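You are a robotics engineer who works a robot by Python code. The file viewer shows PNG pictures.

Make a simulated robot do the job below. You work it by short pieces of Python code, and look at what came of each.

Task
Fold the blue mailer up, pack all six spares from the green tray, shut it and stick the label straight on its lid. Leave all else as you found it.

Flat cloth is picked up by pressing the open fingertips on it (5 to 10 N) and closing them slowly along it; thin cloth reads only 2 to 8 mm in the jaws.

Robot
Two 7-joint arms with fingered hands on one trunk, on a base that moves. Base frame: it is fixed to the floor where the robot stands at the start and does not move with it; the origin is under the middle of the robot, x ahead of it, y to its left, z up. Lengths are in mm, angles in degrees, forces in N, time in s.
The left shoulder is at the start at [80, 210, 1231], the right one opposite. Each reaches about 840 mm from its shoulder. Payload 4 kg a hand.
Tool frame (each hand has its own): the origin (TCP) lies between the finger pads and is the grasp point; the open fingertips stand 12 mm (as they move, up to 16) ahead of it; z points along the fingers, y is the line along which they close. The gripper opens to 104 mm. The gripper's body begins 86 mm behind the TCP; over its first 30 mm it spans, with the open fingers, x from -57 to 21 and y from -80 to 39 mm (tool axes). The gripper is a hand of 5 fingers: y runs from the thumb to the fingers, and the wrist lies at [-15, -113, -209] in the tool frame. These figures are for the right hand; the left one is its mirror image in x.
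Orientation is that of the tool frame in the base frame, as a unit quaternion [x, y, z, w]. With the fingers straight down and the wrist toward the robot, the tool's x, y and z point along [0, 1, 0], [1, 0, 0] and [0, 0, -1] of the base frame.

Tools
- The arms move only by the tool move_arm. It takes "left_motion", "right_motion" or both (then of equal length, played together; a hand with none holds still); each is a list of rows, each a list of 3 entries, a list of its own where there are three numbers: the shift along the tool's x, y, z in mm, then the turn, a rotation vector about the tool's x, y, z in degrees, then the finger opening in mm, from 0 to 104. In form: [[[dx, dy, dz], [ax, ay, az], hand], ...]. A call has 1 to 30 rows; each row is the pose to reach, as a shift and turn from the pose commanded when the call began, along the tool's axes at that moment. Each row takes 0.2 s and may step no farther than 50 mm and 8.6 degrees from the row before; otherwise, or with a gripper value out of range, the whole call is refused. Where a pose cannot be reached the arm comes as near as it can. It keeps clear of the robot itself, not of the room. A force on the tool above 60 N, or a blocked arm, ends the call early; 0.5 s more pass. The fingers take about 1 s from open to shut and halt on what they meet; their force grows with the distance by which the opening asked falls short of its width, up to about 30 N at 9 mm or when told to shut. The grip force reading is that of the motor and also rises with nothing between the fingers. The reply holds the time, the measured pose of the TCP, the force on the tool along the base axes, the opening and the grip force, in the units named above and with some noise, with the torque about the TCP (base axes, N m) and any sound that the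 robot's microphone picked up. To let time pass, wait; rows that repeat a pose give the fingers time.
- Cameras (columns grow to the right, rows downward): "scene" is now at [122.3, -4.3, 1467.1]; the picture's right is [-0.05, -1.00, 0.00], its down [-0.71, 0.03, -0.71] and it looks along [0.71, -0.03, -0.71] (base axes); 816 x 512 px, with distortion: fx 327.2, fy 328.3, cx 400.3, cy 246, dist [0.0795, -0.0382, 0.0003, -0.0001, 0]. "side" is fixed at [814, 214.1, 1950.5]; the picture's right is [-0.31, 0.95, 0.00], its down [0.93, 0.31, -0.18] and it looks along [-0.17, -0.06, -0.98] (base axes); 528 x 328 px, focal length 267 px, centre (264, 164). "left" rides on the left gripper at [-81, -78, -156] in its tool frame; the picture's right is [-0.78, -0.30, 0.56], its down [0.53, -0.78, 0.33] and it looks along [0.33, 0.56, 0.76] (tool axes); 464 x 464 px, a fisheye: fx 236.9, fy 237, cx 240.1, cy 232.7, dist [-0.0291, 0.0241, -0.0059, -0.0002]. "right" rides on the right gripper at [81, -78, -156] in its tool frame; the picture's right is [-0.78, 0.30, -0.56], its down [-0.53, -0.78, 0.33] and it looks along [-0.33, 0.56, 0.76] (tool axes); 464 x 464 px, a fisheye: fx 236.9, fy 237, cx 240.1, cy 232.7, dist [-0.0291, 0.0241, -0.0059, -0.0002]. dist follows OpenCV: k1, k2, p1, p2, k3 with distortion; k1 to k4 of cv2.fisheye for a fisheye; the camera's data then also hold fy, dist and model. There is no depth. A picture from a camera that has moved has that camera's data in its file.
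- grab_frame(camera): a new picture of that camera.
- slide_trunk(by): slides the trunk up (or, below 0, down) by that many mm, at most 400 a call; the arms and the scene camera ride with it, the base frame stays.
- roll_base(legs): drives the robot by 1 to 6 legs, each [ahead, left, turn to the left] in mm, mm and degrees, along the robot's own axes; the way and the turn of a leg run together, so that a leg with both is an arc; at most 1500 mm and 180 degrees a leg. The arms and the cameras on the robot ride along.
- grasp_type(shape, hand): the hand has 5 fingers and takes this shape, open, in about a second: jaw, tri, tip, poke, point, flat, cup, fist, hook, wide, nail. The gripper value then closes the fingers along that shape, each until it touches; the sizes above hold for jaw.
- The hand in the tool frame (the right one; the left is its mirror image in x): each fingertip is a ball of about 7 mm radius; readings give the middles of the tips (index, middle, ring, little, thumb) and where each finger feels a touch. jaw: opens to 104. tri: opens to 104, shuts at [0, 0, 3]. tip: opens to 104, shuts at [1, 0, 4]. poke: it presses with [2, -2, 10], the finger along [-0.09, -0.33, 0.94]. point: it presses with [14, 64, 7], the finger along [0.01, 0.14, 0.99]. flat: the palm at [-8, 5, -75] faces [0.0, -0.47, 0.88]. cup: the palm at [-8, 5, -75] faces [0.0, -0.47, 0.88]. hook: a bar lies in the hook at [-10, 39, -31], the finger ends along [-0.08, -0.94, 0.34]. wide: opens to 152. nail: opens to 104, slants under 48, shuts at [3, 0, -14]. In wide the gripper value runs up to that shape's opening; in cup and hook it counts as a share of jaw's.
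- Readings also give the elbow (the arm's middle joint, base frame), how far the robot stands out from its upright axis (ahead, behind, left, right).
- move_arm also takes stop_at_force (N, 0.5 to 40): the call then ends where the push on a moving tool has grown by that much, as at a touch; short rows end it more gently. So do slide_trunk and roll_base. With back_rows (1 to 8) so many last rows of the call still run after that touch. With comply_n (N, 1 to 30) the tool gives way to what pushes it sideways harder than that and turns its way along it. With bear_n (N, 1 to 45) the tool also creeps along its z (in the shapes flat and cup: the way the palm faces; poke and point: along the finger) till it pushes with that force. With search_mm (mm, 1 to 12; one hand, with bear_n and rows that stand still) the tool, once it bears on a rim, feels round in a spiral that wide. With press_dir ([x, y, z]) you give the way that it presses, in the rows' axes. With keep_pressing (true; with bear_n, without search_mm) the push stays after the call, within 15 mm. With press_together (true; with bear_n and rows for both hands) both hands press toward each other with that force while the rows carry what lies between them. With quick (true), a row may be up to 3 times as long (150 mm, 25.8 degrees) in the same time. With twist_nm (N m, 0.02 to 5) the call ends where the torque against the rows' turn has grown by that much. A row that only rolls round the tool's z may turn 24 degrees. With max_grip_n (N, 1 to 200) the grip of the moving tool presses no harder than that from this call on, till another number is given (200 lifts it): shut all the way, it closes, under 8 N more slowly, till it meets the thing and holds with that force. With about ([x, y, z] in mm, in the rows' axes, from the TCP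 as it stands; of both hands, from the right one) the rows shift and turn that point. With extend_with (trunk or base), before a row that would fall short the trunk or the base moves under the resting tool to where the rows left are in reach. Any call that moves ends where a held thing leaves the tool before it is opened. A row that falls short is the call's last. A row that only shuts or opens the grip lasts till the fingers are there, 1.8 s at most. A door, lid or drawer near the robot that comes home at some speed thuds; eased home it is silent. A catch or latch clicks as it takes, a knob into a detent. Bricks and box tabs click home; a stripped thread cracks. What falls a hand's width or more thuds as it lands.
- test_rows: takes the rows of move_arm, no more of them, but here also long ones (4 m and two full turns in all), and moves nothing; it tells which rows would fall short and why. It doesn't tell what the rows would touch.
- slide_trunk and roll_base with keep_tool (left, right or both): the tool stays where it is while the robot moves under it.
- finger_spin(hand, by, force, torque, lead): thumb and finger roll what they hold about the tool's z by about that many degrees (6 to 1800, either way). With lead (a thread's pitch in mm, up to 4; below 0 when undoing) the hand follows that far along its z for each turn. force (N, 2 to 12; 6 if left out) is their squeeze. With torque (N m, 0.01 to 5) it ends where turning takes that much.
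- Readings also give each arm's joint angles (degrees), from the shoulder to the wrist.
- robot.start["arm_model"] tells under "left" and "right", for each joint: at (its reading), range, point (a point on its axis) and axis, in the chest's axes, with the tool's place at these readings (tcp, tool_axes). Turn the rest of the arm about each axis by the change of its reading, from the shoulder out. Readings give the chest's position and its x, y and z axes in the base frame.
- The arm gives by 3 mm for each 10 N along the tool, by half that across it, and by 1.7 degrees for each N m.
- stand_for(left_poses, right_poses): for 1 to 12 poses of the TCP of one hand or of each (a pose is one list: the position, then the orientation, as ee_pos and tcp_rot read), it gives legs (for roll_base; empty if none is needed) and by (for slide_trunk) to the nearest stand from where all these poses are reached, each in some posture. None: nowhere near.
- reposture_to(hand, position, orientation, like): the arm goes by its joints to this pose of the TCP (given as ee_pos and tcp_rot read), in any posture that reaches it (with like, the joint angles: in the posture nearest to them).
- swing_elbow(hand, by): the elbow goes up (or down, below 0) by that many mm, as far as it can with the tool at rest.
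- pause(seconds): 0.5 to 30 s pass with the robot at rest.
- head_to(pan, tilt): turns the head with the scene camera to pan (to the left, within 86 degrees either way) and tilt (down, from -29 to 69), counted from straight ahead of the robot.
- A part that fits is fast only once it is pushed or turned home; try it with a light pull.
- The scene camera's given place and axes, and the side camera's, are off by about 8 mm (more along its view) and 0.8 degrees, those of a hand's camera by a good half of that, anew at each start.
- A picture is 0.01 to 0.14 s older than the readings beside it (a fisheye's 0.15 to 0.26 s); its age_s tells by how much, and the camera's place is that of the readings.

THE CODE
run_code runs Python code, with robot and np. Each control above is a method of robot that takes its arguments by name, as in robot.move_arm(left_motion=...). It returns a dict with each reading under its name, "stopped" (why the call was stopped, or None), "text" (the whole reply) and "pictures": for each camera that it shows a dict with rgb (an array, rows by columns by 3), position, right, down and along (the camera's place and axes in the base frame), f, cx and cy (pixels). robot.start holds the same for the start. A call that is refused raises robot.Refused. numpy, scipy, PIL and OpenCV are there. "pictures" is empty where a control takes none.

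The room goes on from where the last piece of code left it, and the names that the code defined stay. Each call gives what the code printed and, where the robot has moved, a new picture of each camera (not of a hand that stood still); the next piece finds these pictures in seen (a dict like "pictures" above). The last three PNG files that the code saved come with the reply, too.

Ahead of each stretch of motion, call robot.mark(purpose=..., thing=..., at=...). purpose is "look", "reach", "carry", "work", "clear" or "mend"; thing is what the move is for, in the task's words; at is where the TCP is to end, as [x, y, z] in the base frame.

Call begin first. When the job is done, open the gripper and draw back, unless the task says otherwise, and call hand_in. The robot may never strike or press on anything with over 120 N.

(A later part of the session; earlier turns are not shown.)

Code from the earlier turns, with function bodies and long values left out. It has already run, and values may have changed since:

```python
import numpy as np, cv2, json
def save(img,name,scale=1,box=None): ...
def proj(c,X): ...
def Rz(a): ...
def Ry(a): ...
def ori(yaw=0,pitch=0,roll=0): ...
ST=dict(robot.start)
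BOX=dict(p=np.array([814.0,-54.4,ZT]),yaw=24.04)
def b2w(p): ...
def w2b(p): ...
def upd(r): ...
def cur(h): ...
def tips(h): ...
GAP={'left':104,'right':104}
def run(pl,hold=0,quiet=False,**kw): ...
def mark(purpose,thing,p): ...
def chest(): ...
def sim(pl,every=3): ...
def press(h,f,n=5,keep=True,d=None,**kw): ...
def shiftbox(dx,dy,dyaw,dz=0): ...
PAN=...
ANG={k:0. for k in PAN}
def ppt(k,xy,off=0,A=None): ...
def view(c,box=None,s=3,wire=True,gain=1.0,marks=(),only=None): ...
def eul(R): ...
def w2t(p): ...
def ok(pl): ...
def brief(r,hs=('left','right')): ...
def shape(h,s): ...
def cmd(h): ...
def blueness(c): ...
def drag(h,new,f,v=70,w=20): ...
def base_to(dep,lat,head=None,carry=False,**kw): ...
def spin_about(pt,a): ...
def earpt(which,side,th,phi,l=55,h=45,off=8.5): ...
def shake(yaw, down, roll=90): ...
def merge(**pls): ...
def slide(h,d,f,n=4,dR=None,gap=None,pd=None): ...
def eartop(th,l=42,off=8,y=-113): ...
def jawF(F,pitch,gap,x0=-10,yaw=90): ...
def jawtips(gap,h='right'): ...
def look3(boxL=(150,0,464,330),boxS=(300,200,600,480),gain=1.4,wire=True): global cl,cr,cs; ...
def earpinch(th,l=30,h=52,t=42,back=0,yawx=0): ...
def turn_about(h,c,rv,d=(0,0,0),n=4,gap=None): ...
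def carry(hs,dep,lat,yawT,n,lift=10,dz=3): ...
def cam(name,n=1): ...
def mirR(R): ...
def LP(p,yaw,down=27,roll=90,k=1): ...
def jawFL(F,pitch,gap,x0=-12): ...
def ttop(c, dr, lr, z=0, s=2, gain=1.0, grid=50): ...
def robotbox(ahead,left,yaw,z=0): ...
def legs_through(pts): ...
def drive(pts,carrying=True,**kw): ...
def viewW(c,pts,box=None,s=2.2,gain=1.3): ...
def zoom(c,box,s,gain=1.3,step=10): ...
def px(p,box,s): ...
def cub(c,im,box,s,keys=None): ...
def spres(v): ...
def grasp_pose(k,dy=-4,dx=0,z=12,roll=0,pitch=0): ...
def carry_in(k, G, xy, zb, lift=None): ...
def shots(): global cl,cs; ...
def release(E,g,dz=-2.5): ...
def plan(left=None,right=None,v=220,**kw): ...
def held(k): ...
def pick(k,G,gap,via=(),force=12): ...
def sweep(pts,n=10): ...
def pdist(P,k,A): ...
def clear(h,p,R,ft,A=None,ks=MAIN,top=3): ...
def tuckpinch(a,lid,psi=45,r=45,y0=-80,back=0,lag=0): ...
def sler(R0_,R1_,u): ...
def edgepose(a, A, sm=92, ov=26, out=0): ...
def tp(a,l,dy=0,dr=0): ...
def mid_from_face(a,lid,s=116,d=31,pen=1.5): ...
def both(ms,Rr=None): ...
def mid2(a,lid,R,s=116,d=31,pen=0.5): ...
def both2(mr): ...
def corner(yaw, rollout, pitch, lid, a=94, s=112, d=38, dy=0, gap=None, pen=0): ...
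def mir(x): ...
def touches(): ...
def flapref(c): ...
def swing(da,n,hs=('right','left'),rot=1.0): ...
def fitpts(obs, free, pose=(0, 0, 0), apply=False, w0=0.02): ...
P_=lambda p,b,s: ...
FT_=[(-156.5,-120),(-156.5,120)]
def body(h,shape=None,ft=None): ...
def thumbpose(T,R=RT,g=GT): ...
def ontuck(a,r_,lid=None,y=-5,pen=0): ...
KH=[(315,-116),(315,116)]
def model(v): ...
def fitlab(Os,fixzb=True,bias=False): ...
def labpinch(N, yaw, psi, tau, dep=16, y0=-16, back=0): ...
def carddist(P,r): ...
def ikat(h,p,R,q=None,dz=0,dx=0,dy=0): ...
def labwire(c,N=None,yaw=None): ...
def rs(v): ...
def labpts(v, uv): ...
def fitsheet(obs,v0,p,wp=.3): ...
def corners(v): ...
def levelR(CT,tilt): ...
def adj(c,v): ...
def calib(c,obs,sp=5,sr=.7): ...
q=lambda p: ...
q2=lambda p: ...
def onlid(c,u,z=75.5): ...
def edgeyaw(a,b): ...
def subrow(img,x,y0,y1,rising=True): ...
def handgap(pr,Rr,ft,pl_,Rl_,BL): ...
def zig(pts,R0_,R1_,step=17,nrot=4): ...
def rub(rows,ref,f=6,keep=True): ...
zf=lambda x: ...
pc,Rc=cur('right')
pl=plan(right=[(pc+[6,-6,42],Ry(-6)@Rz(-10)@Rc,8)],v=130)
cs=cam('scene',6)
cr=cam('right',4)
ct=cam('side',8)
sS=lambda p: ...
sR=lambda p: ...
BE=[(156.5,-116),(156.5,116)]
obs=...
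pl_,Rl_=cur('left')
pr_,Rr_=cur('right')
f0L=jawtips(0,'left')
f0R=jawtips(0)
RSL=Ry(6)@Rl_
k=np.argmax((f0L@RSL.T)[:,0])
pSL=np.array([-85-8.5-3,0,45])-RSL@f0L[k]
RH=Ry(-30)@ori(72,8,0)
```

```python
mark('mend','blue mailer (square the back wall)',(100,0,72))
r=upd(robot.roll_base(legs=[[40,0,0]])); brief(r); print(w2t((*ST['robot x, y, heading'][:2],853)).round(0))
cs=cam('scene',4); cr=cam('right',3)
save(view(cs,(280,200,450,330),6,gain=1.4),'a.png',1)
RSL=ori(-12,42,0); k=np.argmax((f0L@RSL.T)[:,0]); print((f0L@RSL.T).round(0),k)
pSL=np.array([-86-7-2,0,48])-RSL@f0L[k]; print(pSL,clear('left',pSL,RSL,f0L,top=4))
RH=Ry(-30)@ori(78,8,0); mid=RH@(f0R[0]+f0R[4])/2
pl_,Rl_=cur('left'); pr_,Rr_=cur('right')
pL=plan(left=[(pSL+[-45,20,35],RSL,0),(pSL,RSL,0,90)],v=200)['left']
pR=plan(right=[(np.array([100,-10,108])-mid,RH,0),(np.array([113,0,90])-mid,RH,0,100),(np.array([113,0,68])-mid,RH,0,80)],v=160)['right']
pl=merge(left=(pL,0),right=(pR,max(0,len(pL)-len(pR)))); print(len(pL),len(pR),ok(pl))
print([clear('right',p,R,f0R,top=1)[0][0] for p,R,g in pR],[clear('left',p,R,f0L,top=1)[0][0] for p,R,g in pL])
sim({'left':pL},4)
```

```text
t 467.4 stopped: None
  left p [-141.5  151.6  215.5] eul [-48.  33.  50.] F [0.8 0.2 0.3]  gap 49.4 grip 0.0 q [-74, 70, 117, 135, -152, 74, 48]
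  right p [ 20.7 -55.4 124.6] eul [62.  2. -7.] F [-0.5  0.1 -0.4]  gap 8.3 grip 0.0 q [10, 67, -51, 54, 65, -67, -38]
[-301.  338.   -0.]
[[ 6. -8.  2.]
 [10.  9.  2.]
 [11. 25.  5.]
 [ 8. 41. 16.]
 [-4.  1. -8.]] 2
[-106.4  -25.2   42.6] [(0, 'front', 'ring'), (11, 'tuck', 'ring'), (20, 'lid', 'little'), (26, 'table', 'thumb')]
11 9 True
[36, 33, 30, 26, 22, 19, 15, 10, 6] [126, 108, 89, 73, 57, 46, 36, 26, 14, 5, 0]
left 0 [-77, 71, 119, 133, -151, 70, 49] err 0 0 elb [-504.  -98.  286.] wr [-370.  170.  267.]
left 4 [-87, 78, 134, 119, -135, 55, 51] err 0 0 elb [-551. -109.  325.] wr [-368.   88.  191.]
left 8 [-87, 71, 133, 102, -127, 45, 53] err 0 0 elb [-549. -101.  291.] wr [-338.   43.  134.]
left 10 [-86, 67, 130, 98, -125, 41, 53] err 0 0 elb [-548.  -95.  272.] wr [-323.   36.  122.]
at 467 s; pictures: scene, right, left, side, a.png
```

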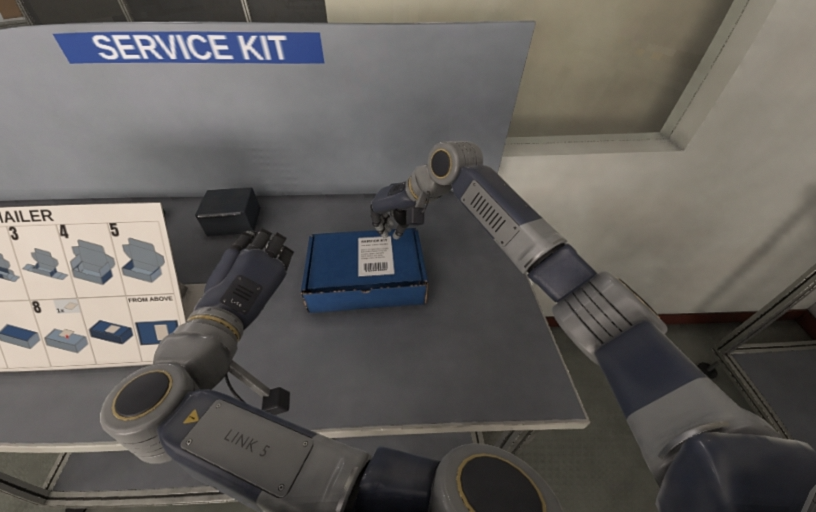

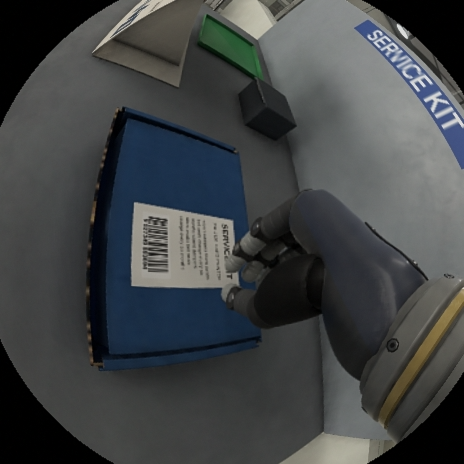

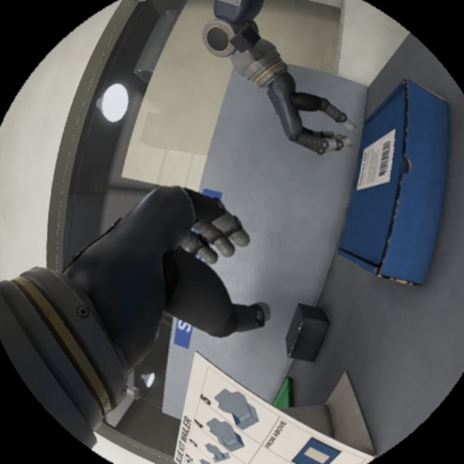

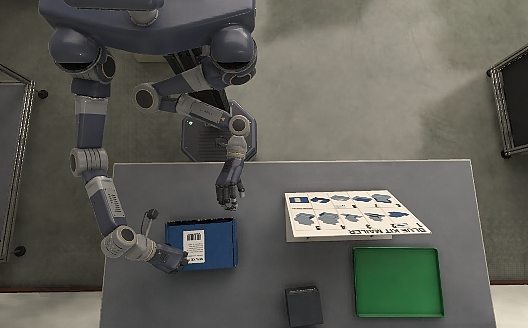

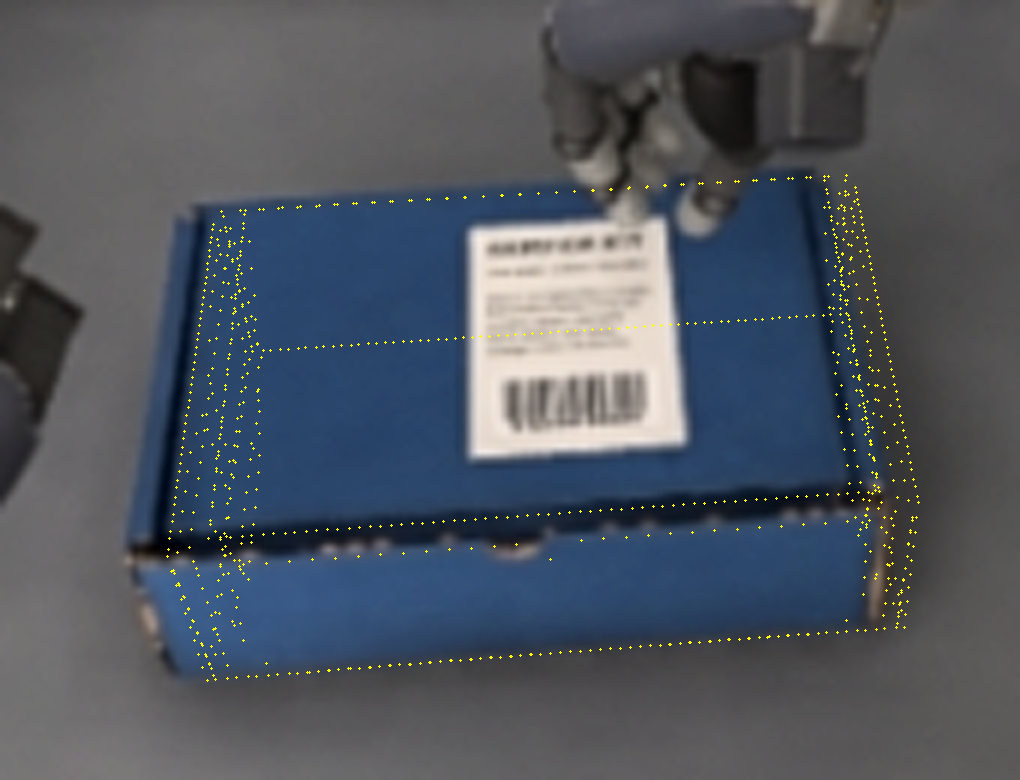

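```python
shiftbox(1,4,0)
r=upd(robot.swing_elbow(hand='left',by=-250)); brief(r,('left',)); print(w2b(ST['left_elbow']))
RSL=ori(-16,42,0); k=1; pSL=np.array([-86-7-3,0,48])-RSL@f0L[k]; print((f0L@RSL.T).round(0),clear('left',pSL,RSL,f0L,top=3))
pL=plan(left=[(pSL+[-45,20,35],RSL,0),(pSL,RSL,0,90)],v=200)['left']
pR=plan(right=[(np.array([100,-10,108])-mid,RH,0),(np.array([113,0,90])-mid,RH,0,100),(np.array([113,0,68])-mid,RH,0,80)],v=160)['right']
pl=merge(left=(pL,0),right=(pR,max(0,len(pL)-len(pR)))); print(len(pL),len(pR),ok(pl))
sim({'left':pL},4)
```

```text
t 469.3 stopped: None
  left p [-142.8  148.4  216.7] eul [-48.  33.  50.] F [-0.5 -0.4 -0.4]  gap 49.4 grip 0.0 q [-105, 23, 118, 135, -156, 50, 100]
  | left hand out of reach, approached as far as the arm can: row 1
[-593.8   67.4  106. ]
[[ 6. -8.  2.]
 [11.  8.  2.]
 [13. 24.  5.]
 [11. 41. 16.]
 [-4.  1. -8.]] [(-2, 'front', 'ring'), (10, 'tuck', 'ring'), (16, 'lid', 'little')]
11 9 True
left 0 [-99, 33, 115, 134, -154, 51, 92] err 0 0 elb [-592.   23.  128.] wr [-371.  171.  268.]
left 4 [-96, 61, 127, 121, -139, 50, 73] err 0 0 elb [-595.  -78.  240.] wr [-366.  110.  194.]
left 8 [-89, 62, 128, 105, -133, 47, 68] err 0 0 elb [-562.  -87.  247.] wr [-333.   75.  138.]
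left 10 [-87, 60, 126, 100, -132, 45, 67] err 0 0 elb [-553.  -83.  237.] wr [-318.   68.  126.]
at 469 s; pictures: scene, side
```

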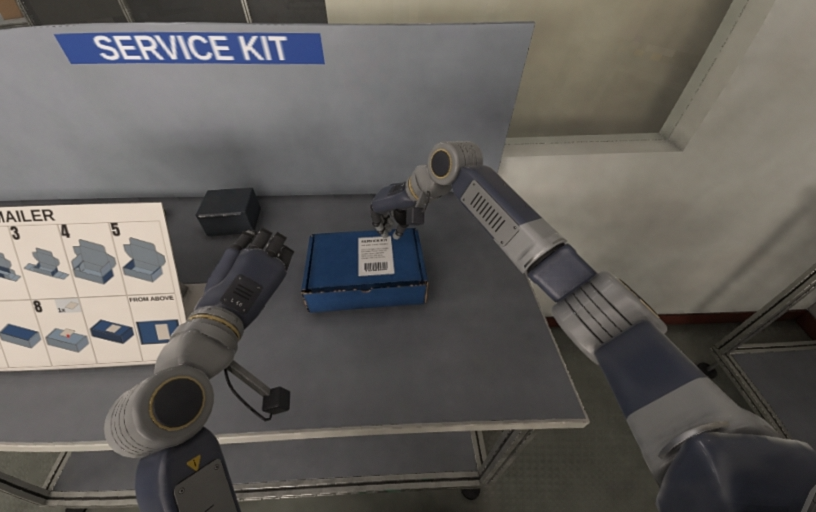

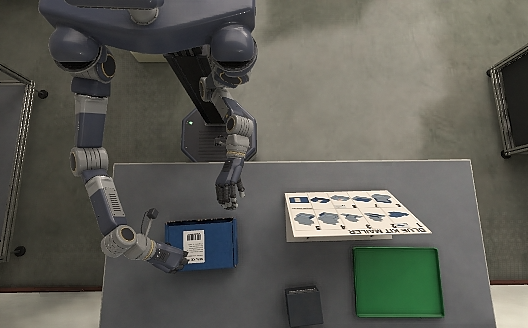

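```python
pSL=pSL+[-3,-6,0]
pL=plan(left=[(pSL+[-45,20,35],RSL,0),(pSL,RSL,0,90)],v=200)['left']
pl=merge(left=(pL,0),right=(pR,max(0,len(pL)-len(pR))))
mark('mend','blue mailer (square the back wall)',pR[-1][0])
r=run(pl,hold=1,max_grip_n=25)
print(tips('left').round(0),tips('right').round(0),w2b(ST['left_elbow']))
cs=cam('scene',3); cr=cam('right',3); cl=cam('left',3)
save(view(cr,None,2.2,gain=1.5,wire=False),'b.png',1)
save(view(cl,None,2.2,gain=1.5,wire=False),'c.png',1)
```

```text
t 472.9 stopped: None
  left p [-110.3  -14.8   44.9] eul [-16.  42.   0.] F [-0.1 -0.5 -0.7]  gap 0.0 grip 25.0 q [-90, 59, 126, 101, -130, 43, 67]
  right p [114.1  -3.3  72.2] eul [ 84.  13. -30.] F [ 1.  -0.6  0. ]  gap 0.2 grip 24.9 q [-8, 69, -36, 16, 85, -46, -101]
[[-114.  -24.   42.]
 [-104.   -6.   44.]
 [-101.   12.   47.]
 [-102.   26.   57.]
 [-107.  -17.   51.]] [[111.   3.  67.]
 [125.  -3.  75.]
 [137.  -5.  86.]
 [145.  -9. 105.]
 [116.  -2.  73.]] [-566.4  -80.8  231.3]
at 473 s; pictures: scene, right, left, side, b.png, c.png
```

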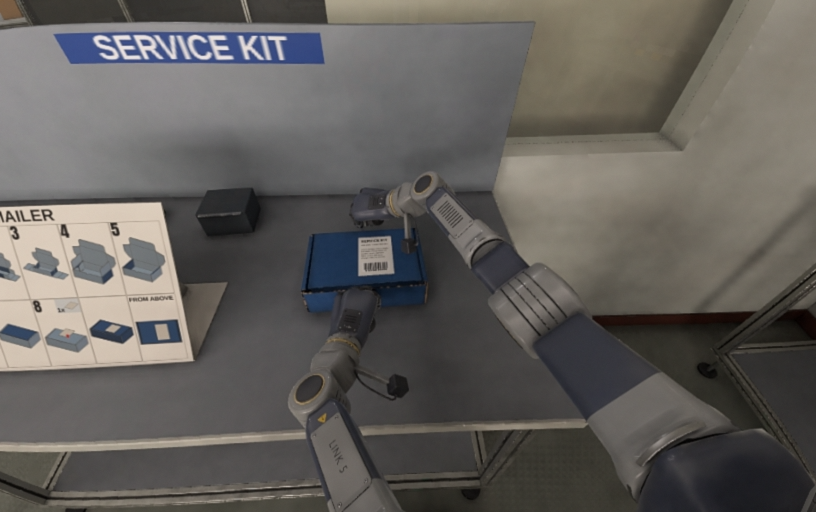

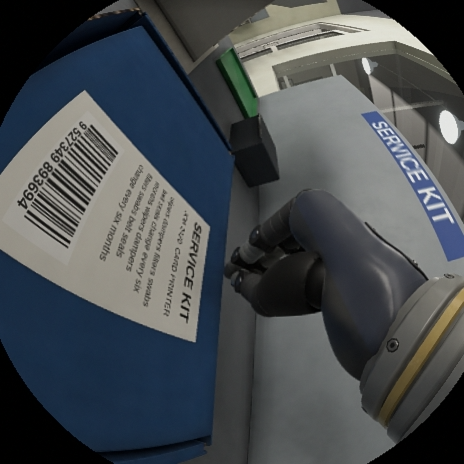

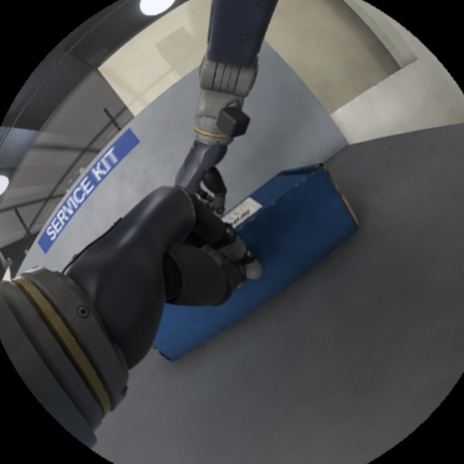

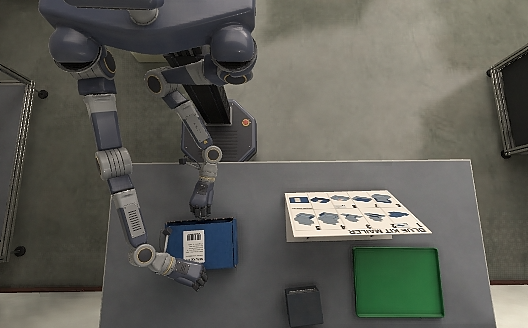

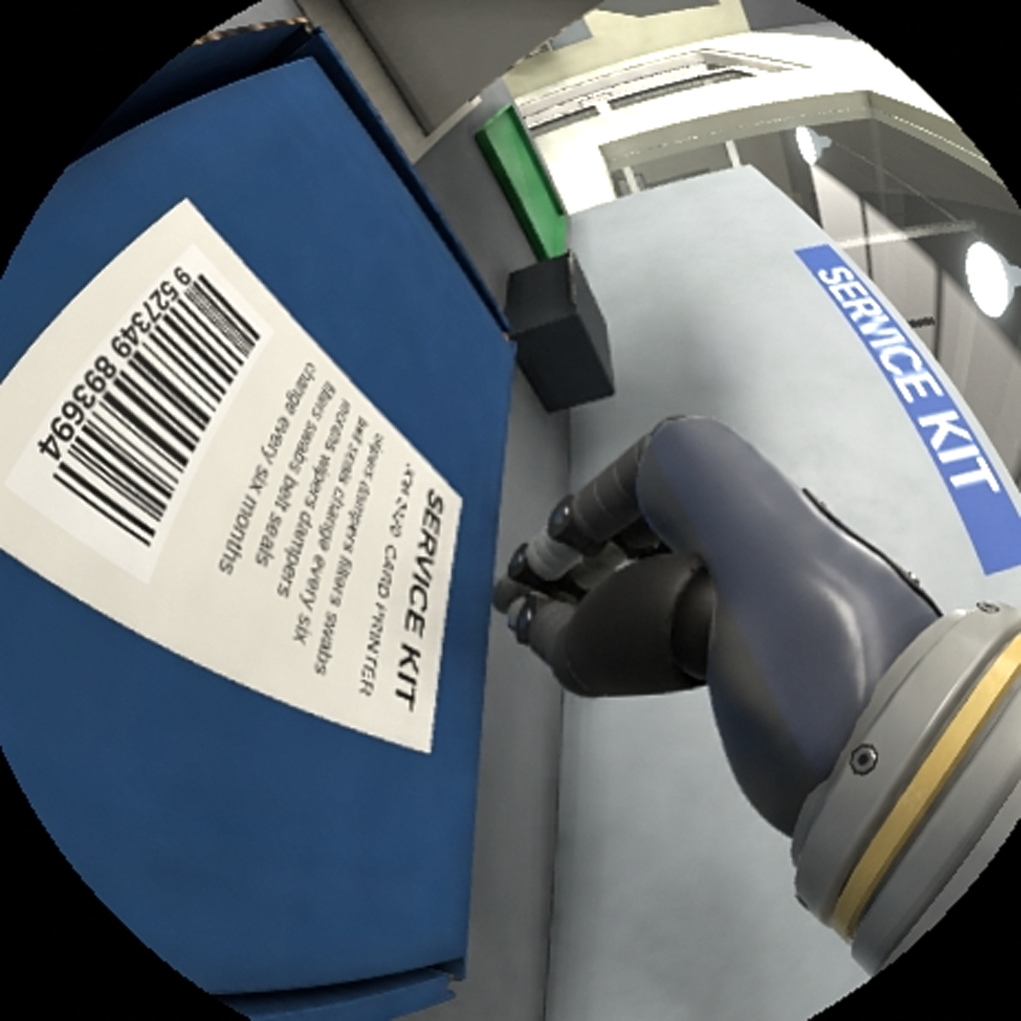

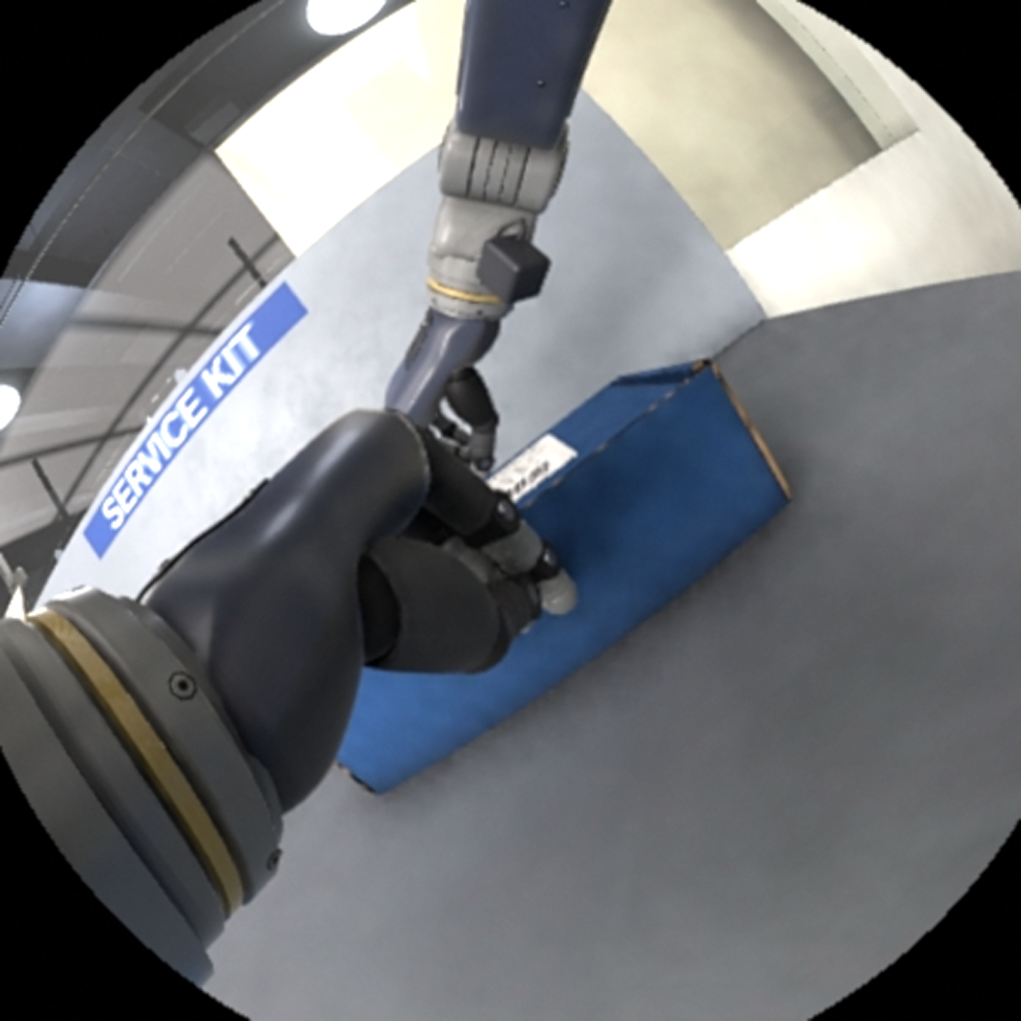

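```python
pc,Rc=cmd('right')
rows=[(pc+[-38*u,3*u,-3*min(1,3*u)],Rc,0.) for u in np.linspace(0,1,9)[1:]]
mark('mend','blue mailer (square the back wall)',rows[-2][0])
r=run({'right':rows},stop_at_force=7); brief(r,('left',))
print(tips('left').round(0),tips('right').round(0))
cs=cam('scene',5); cr=cam('right',3); ct=cam('side',8)
save(zoom(cs,(290,215,445,325),6.5,gain=1.4,step=10),'a.png',1)
save(zoom(ct,(158,205,246,275),11,gain=1.5,step=5),'c.png',1)
```

```text
t 475.6 stopped: stopped in row 8 (right hand): the force on the tool changed by as much as was asked; the commanded pose now lies on the row's line, as far along as the tool got
  right p [85.   0.6 73.8] eul [ 83.  13. -30.] F [4.  1.5 2.1]  gap 0.2 grip 25.0 q [-1, 62, -41, 35, 77, -45, -88]
  | left_touch: [-, [15.4, 21.4, -1.7], [31.1, 20.4, -5.7], -, -]
  | stopped in row 8 (right hand): the force on the tool changed by as much as was asked; the commanded pose now lies on the row's line, as far along as the tool got
t 475.6 stopped: stopped in row 8 (right hand): the force on the tool changed by as much as was asked; the commanded pose now lies on the row's line, as far along as the tool got
  left p [-112.5  -14.7   46.2] eul [-16.  42.   0.] F [-4.3  0.3  0.9]  gap 0.0 grip 24.7 q [-90, 60, 126, 101, -129, 42, 67]
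  | left_touch: [-, [15.4, 21.4, -1.7], [31.1, 20.4, -5.7], -, -]
  | stopped in row 8 (right hand): the force on the tool changed by as much as was asked; the commanded pose now lies on the row's line, as far along as the tool got
[[-113.  -20.   45.]
 [-106.   -4.   44.]
 [-104.   11.   47.]
 [-104.   26.   59.]
 [-107.  -15.   54.]] [[ 82.   7.  68.]
 [ 96.   1.  77.]
 [108.  -1.  88.]
 [115.  -5. 106.]
 [ 85.   3.  76.]]
at 476 s; pictures: scene, right, side, a.png, c.png
```

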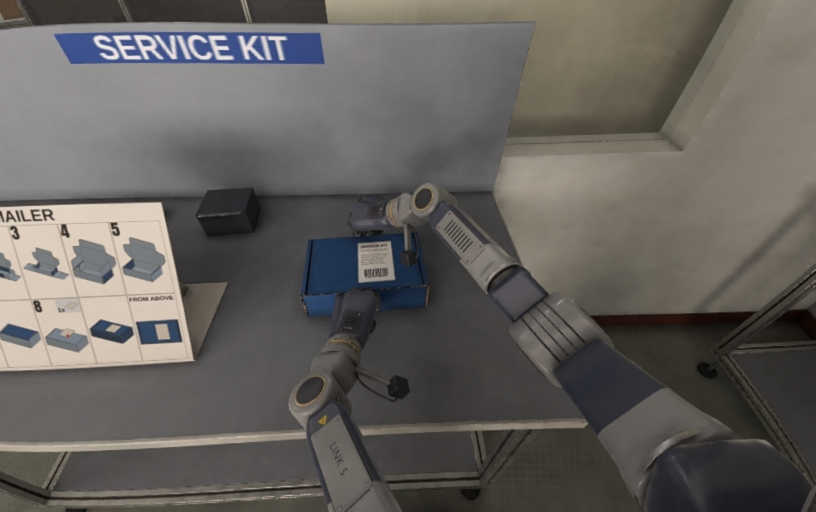

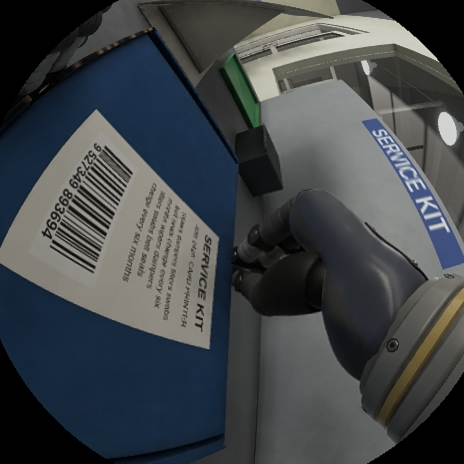

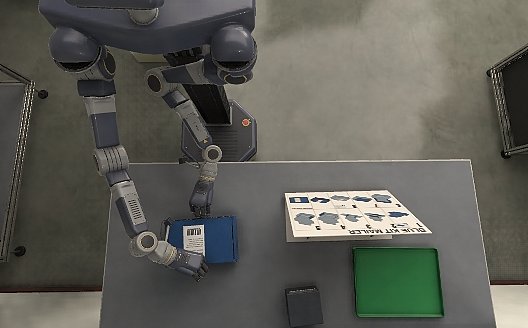

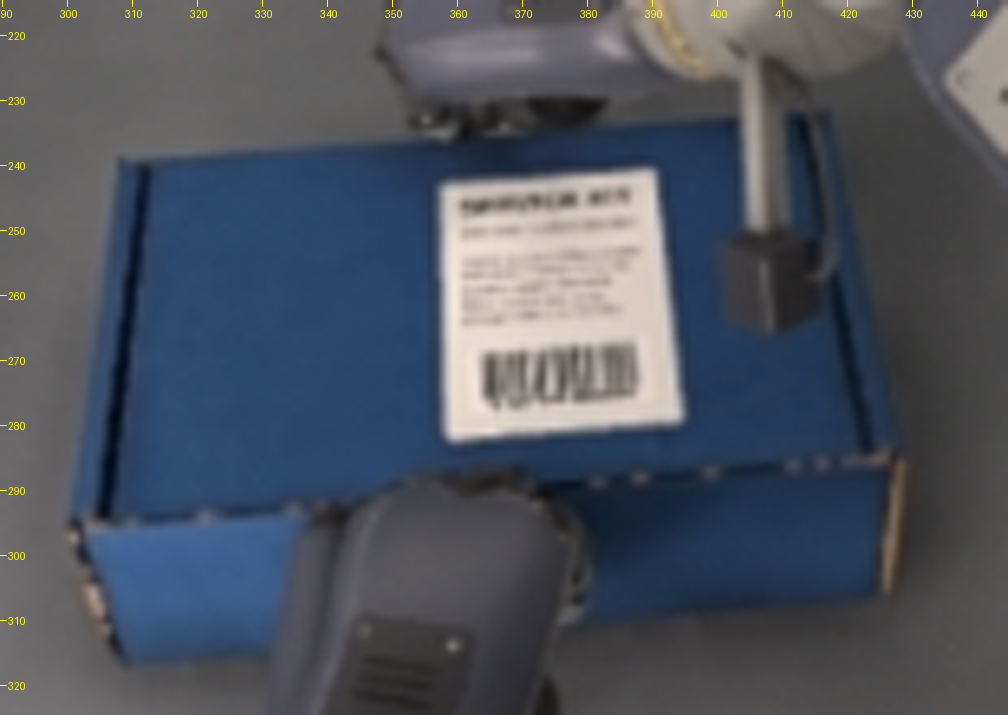

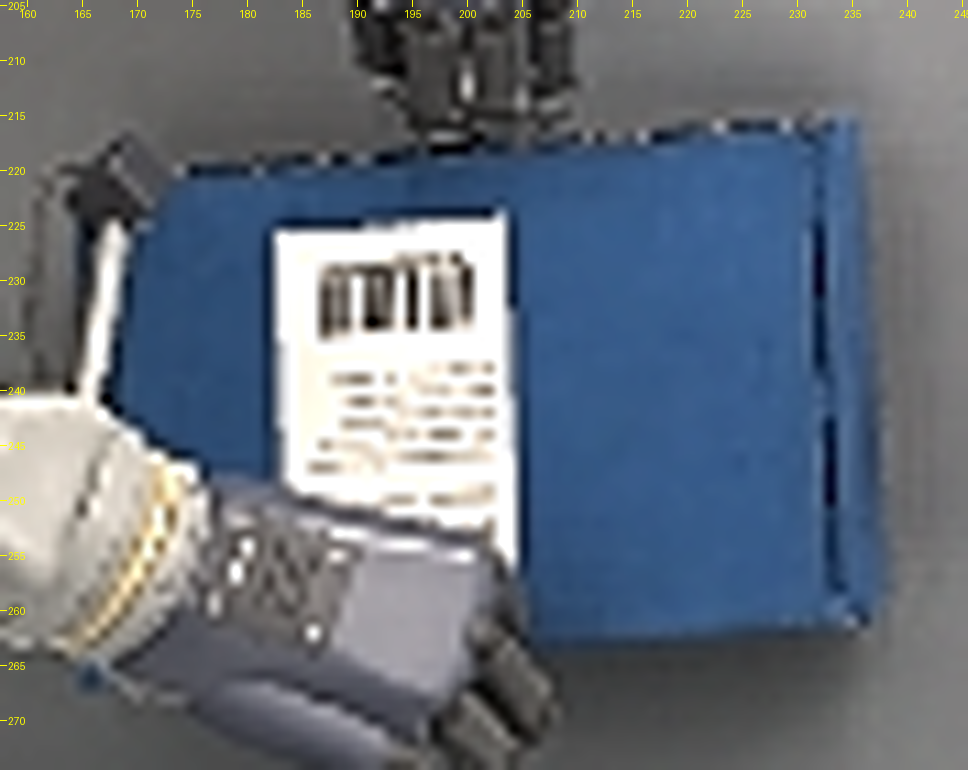

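```python
shiftbox(-10.5,0,0.3); ANG.update(back=90,lid=91.5,front=88,tuck=89)
sS=lambda p:P_(p,(290,215),6.5)
print('scene',[onlid(cs,sS(u),z).round(0).tolist() for u,z in [((440,184),75),((657,168),75),((684,422),72),((446,442),72)]])
print('right',[onlid(cr,np.array(u,float),z).round(0).tolist() for u,z in [((219,237),75),((208,349),75),((96,110),72)]])
print('tips',tips('right').round(1),tips('left').round(1))
print([proj(cr,b2w(t)[None])[0].round(1).tolist() for t in tips('right')[[0,4]]])
save(zoom(cr,(190,220,300,330),8,gain=2.2,step=10),'b.png',1)
```

```text
scene [[60.0, 24.0, 75.0], [61.0, -54.0, 75.0], [-54.0, -54.0, 72.0], [-55.0, 23.0, 72.0]]
right [[55.0, 9.0, 75.0], [54.0, -67.0, 75.0], [-58.0, 6.0, 72.0]]
tips [[ 92.2   6.5  68.2]
 [106.6   0.7  77.1]
 [118.8  -1.4  88.1]
 [125.9  -5.6 106.2]
 [ 96.    2.9  75.6]] [[-102.5  -19.9   44.7]
 [ -95.    -3.7   44.2]
 [ -93.1   11.6   47.1]
 [ -93.3   26.9   58.7]
 [ -96.7  -14.7   54.4]]
[[232.5, 264.3], [242.5, 268.8]]
at 476 s; pictures: b.png
```

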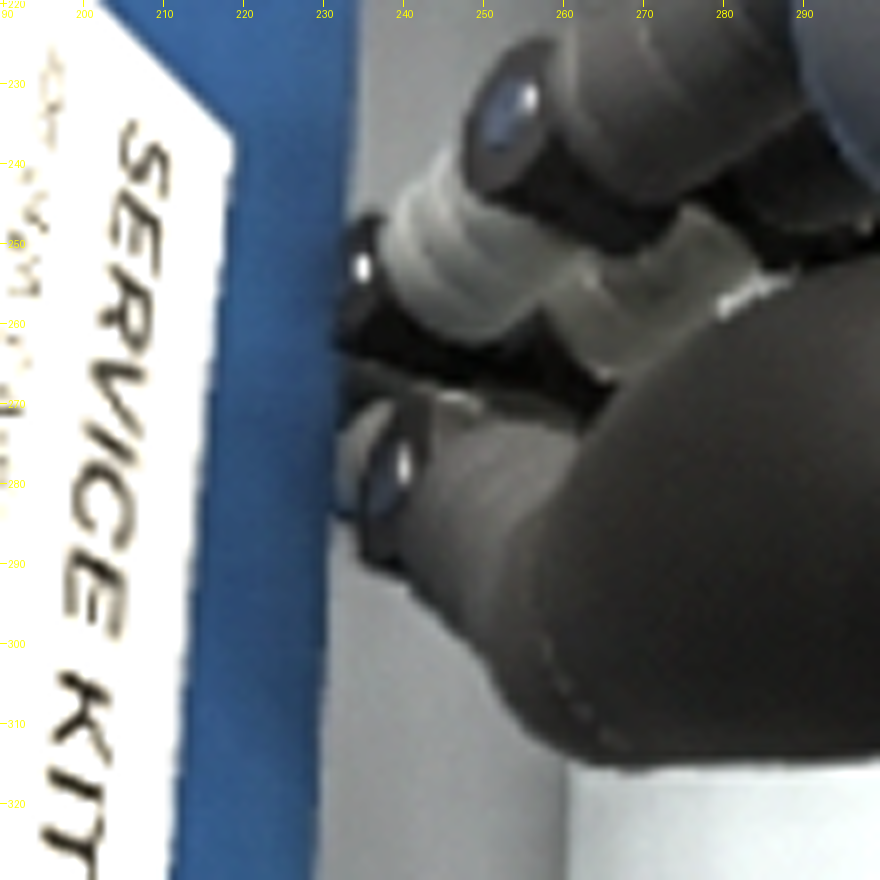

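```python
print(BOX, ANG, GAP)
for h in ['left','right']:
    print(h, cur(h), tips(h))
```

```text
{'p': array([975.6,  22.5, 853.2]), 'yaw': np.float64(21.78702815208047)} {'base': 0.0, 'front': 88, 'back': 90, 'lid': 91.5, 'tuck': 89, 'fearL': 90, 'bearL': 90, 'dustL': 90, 'outL': 90, 'rimL': 90, 'inL': 90, 'fearR': 90, 'bearR': 90, 'dustR': 90, 'outR': 90, 'rimR': 90, 'inR': 90} {'left': 0.0, 'right': 0.0}
left (array([-102.1,  -14.1,   46.2]), array([[ 0.3,  0.7,  0.6],
       [ 1. , -0.2, -0.2],
       [ 0. ,  0.7, -0.7]])) [[-102.5  -19.9   44.7]
 [ -95.    -3.7   44.2]
 [ -93.1   11.6   47.1]
 [ -93.3   26.9   58.7]
 [ -96.7  -14.7   54.4]]
right (array([95.5,  0.1, 73.8]), array([[-0.8,  0.1,  0.5],
       [ 0.2,  1. ,  0.1],
       [-0.5,  0.2, -0.8]])) [[ 92.2   6.5  68.2]
 [106.6   0.7  77.1]
 [118.8  -1.4  88.1]
 [125.9  -5.6 106.2]
 [ 96.    2.9  75.6]]
at 476 s; pictures: none, as the robot has not moved
```

```python
cs=cam('scene',3); cr=cam('right',3); cl=cam('left',3)
u=proj(cs,np.array([b2w([0,0,75])]))[0]; print(u)
bx=(int(u[0]-80),int(u[1]-65),int(u[0]+80),int(u[1]+65)); print(bx)
save(zoom(cs,bx,6,gain=1.0),'a.png'); save(view(cr,s=2,wire=False),'b.png'); save(view(cl,s=2,wire=False),'c.png')
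```

```text
[368.4 261.3]
(288, 196, 448, 326)
at 476 s; pictures: a.png, b.png, c.png
```

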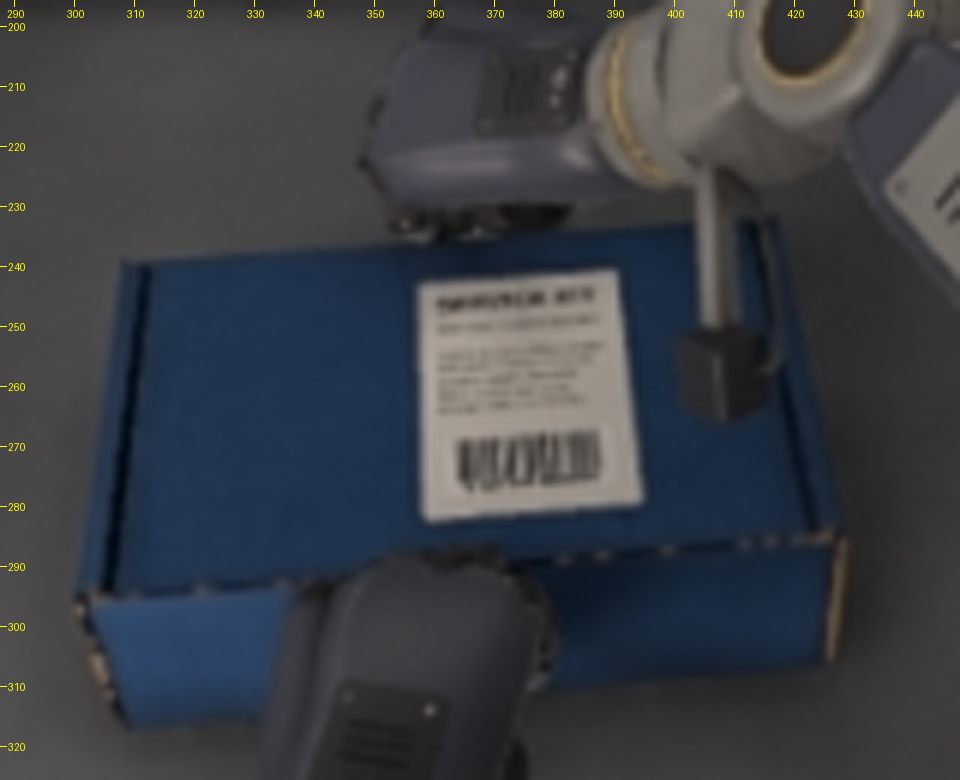

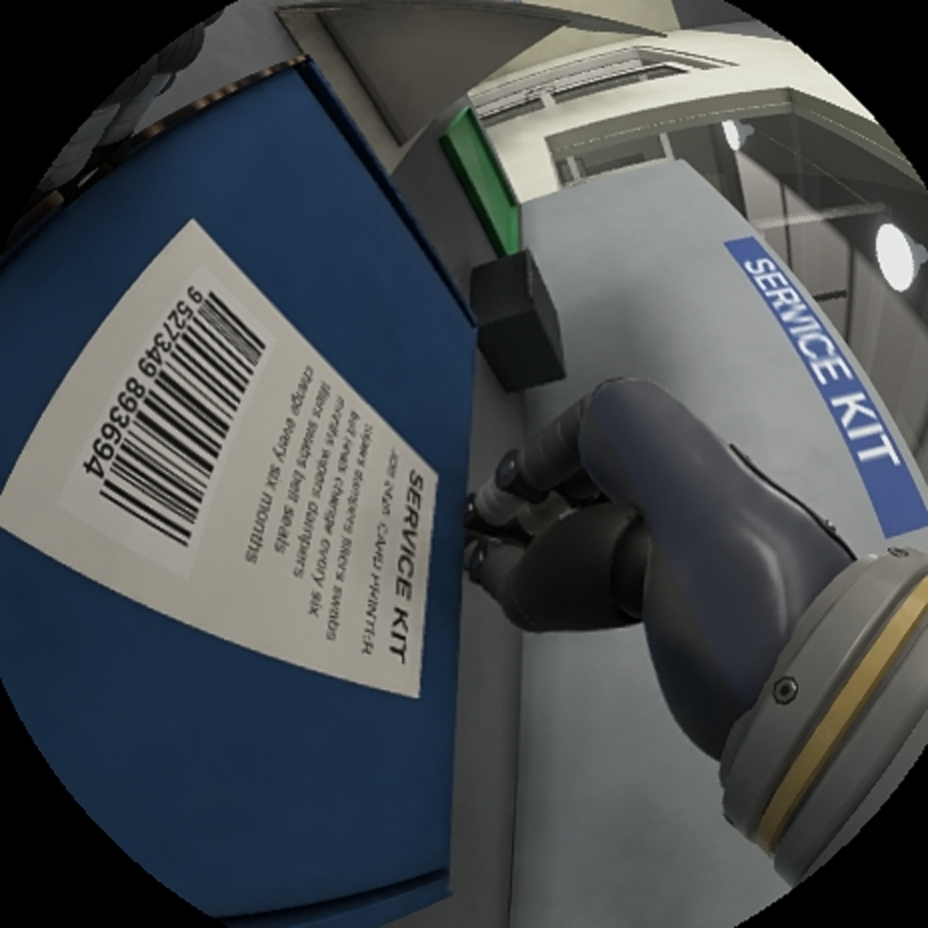

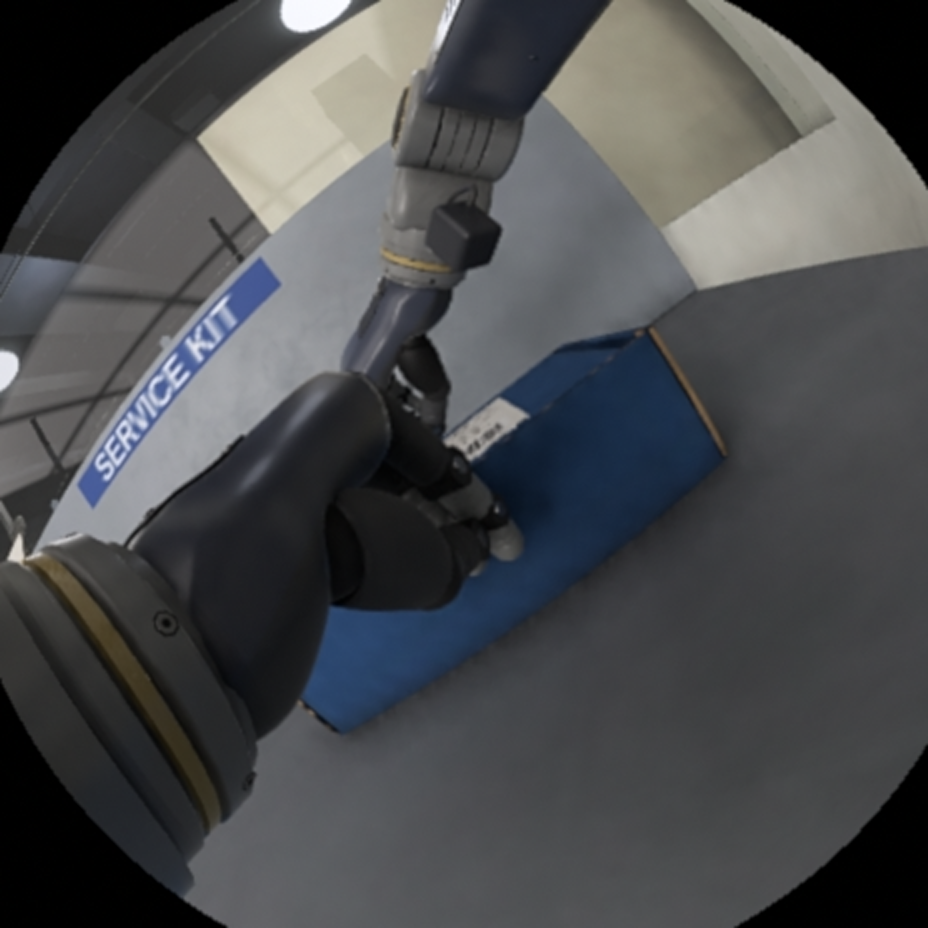

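```python
b=(0,0,464,464)
for p in [(437,475),(418,697),(193,219),(0,510)]:
    print(p, onlid(cr,P_(p,b,2)).round(1))
for p in [(419,283),(617,269),(424,521),(643,503)]:
    print(p, onlid(cs,P_(p,bx,6)).round(1))
pc,Rc=cmd('right'); print(pc, eul(Rc), cur('right')[0], eul(RH))
ti=np.array(cur('right')[1].T@(tips('right')[0]-cur('right')[0])); print(ti)
print(ST['right_force'],ST['left_force'])
```

```text
(437, 475) [53.2  7.5 75.5]
(418, 697) [ 53.7 -66.9  75.5]
(193, 219) [-58.7   2.2  75.5]
(0, 510) [-58.1 -66.2  75.5]
(419, 283) [60.1 24.  75.5]
(617, 269) [ 60.9 -53.2  75.5]
(424, 521) [-57.7  22.3  75.5]
(643, 503) [-56.8 -53.9  75.5]
[94.9 -0.1 73.6] [ 83.2  12.9 -30.2] [95.5  0.1 73.8] [ 83.6  12.9 -30.1]
[6.9 4.5 3.9]
[3.2, 2.9, 2.1] [-4.1, -1.3, 0.9]
at 476 s; pictures: none, as the robot has not moved
```

```python
pr,Rr=cur('right'); FT=(tips('right')-pr)@Rr; print(FT.round(1))
pL,RL_=cur('left'); FL=(tips('left')-pL)@RL_; BL=body('left',ft=FL)
for tilt in [0,-3,-6]:
    RB=Ry(tilt)@ori(80,8,0); print(tilt,(FT@RB.T).round(1).tolist())
RB=Ry(-3)@ori(80,8,0)
zl=lambda x:79+(x+50)*4/100
for xy in [(30,-4),(-14,-4),(-14,-50),(-46,-50),(-46,-6)]:
    p=np.array([*xy,zl(xy[0])])-RB@FT[0]
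    print(xy,handgap(p,RB,FT,pL,RL_,BL),clear('right',p,RB,FT))
```

```text
[[  6.9   4.5   3.9]
 [-10.9   2.6   3.1]
 [-27.    4.5  -0.1]
 [-42.8   5.3 -12.2]
 [ -0.7   3.1  -0.9]]
0 [[-5.9, 6.1, -3.2], [11.3, 1.1, -2.7], [27.4, -0.3, 0.7], [42.8, -3.9, 12.8], [1.2, 2.8, 1.3]]
-3 [[-5.7, 6.1, -3.5], [11.4, 1.1, -2.1], [27.3, -0.3, 2.2], [42.0, -3.9, 15.0], [1.1, 2.8, 1.4]]
-6 [[-5.6, 6.1, -3.8], [11.5, 1.1, -1.5], [27.1, -0.3, 3.6], [41.2, -3.9, 17.2], [1.1, 2.8, 1.4]]
(30, -4) (113, 'index', 'little') [(-1, 'lid', 'index'), (12, 'back', 'ring'), (74, 'table', 'index')]
(-14, -4) (70, 'index', 'thumb') [(-2, 'lid', 'index'), (43, 'back', 'little'), (55, 'tuck', 'index')]
(-14, -50) (77, 'index', 'thumb') [(-2, 'lid', 'index'), (43, 'back', 'little'), (51, 'dustR', 'ring')]
(-46, -50) (50, 'index', 'thumb') [(-3, 'lid', 'index'), (23, 'tuck', 'index'), (28, 'front', 'index')]
(-46, -6) (40, 'index', 'thumb') [(-3, 'lid', 'index'), (23, 'tuck', 'index'), (29, 'front', 'index')]
at 476 s; pictures: none, as the robot has not moved
```

```python
RB=ori(80,8,0)
def at(xyz,R): return np.array(xyz,float)-R@FT[0]
R1=sler(RH,RB,0.15); R2=sler(RH,RB,0.45); R3=sler(RH,RB,0.9)
pl=plan(right=[(at((101,6,76),R1),R1,0,120),(at((96,4,102),R2),R2,0,160),(at((45,-3,104),R3),R3,0),(at((28,-4,87),RB),RB,0,90)],smooth=0.12)
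rowsT=[(at((x,y,zl(x)),RB),RB,0) for x,y in [(28,-4),(-14,-4),(-14,-46),(-46,-46),(-46,-6)]]
print(len(pl['right']),[ (np.round(p+R@FT[0]).astype(int).tolist(),clear('right',p,R,FT,top=1)) for p,R,g in pl['right']])
g=ok({'right':pl['right']+rowsT}); print(g)
if g:
    mark('reach','label',pl['right'][-1][0]); r=run(pl)
    if not r.get('stopped'):
        mark('work','label',at((28,-4,82),RB)); r=press('right',5,n=4,d=(0,0,-1)); print(tips('right'), [ (k,ST[k]) for k in ST if 'touch' in k])
```

```text
6 [([98, 6, 75], [(7, 'back', 'index')]), ([96, 4, 94], [(14, 'back', 'index')]), ([76, 1, 103], [(18, 'back', 'index')]), ([50, -2, 102], [(18, 'lid', 'index')]), ([34, -4, 93], [(9, 'lid', 'index')]), ([28, -4, 87], [(3, 'lid', 'index')])]
True
t 477.7 stopped: None
  right p [ 33.5 -10.8  85.5] eul [80.  8.  0.] F [-0.9 -0.2  0.6]  gap 0.2 grip 24.8 q [-6, 73, -39, 18, 80, -72, -75]
  | left_touch: [-, -, [30.9, 20.5, -5.9], -, -]
t 479.1 stopped: None
  right p [ 33.1 -10.7  83.8] eul [80.  8.  0.] F [-0.8 -0.2  6. ] ('meanF', array([-0.7, -0.2,  3.6])) gap 0.2 grip 25.1 q [-6, 74, -38, 17, 80, -72, -75]
  | left_touch: [-, -, [31.0, 21.2, -5.8], -, -]
  | right_still pressing with: 5
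[[ 26.4  -4.8  80.5]
 [ 44.4  -9.6  81.1]
 [ 60.5 -11.   84.5]
 [ 75.9 -14.7  96.6]
 [ 34.3  -7.9  85.1]] [('right_touch', [[10.4, 13.5, 11.8], None, None, None, None]), ('left_touch', [None, None, [31.0, 21.2, -5.8], None, None])]
at 479 s; pictures: scene, right, side
```

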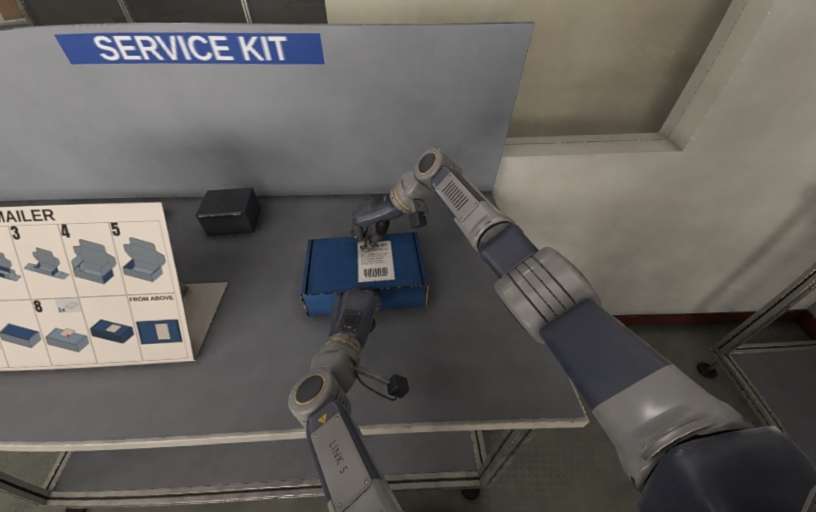

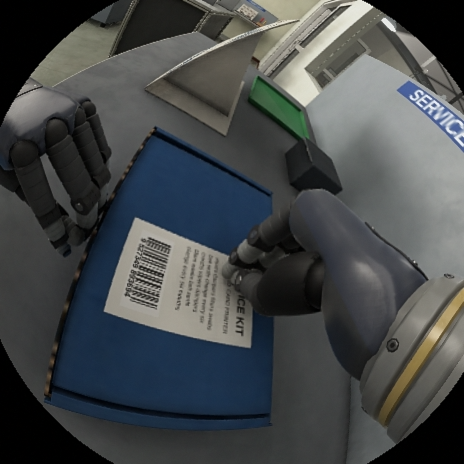

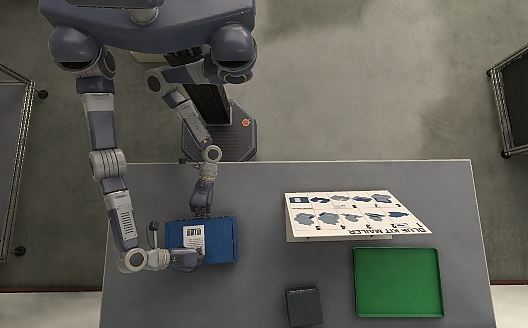

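```python
cs=cam('scene',3); cr=cam('right',3)
b=(90,190,300,370)
save(zoom(cs,bx,6,gain=1.0),'a.png'); save(zoom(cr,b,5,gain=1.2),'b.png')
```

```text
at 479 s; pictures: a.png, b.png
```

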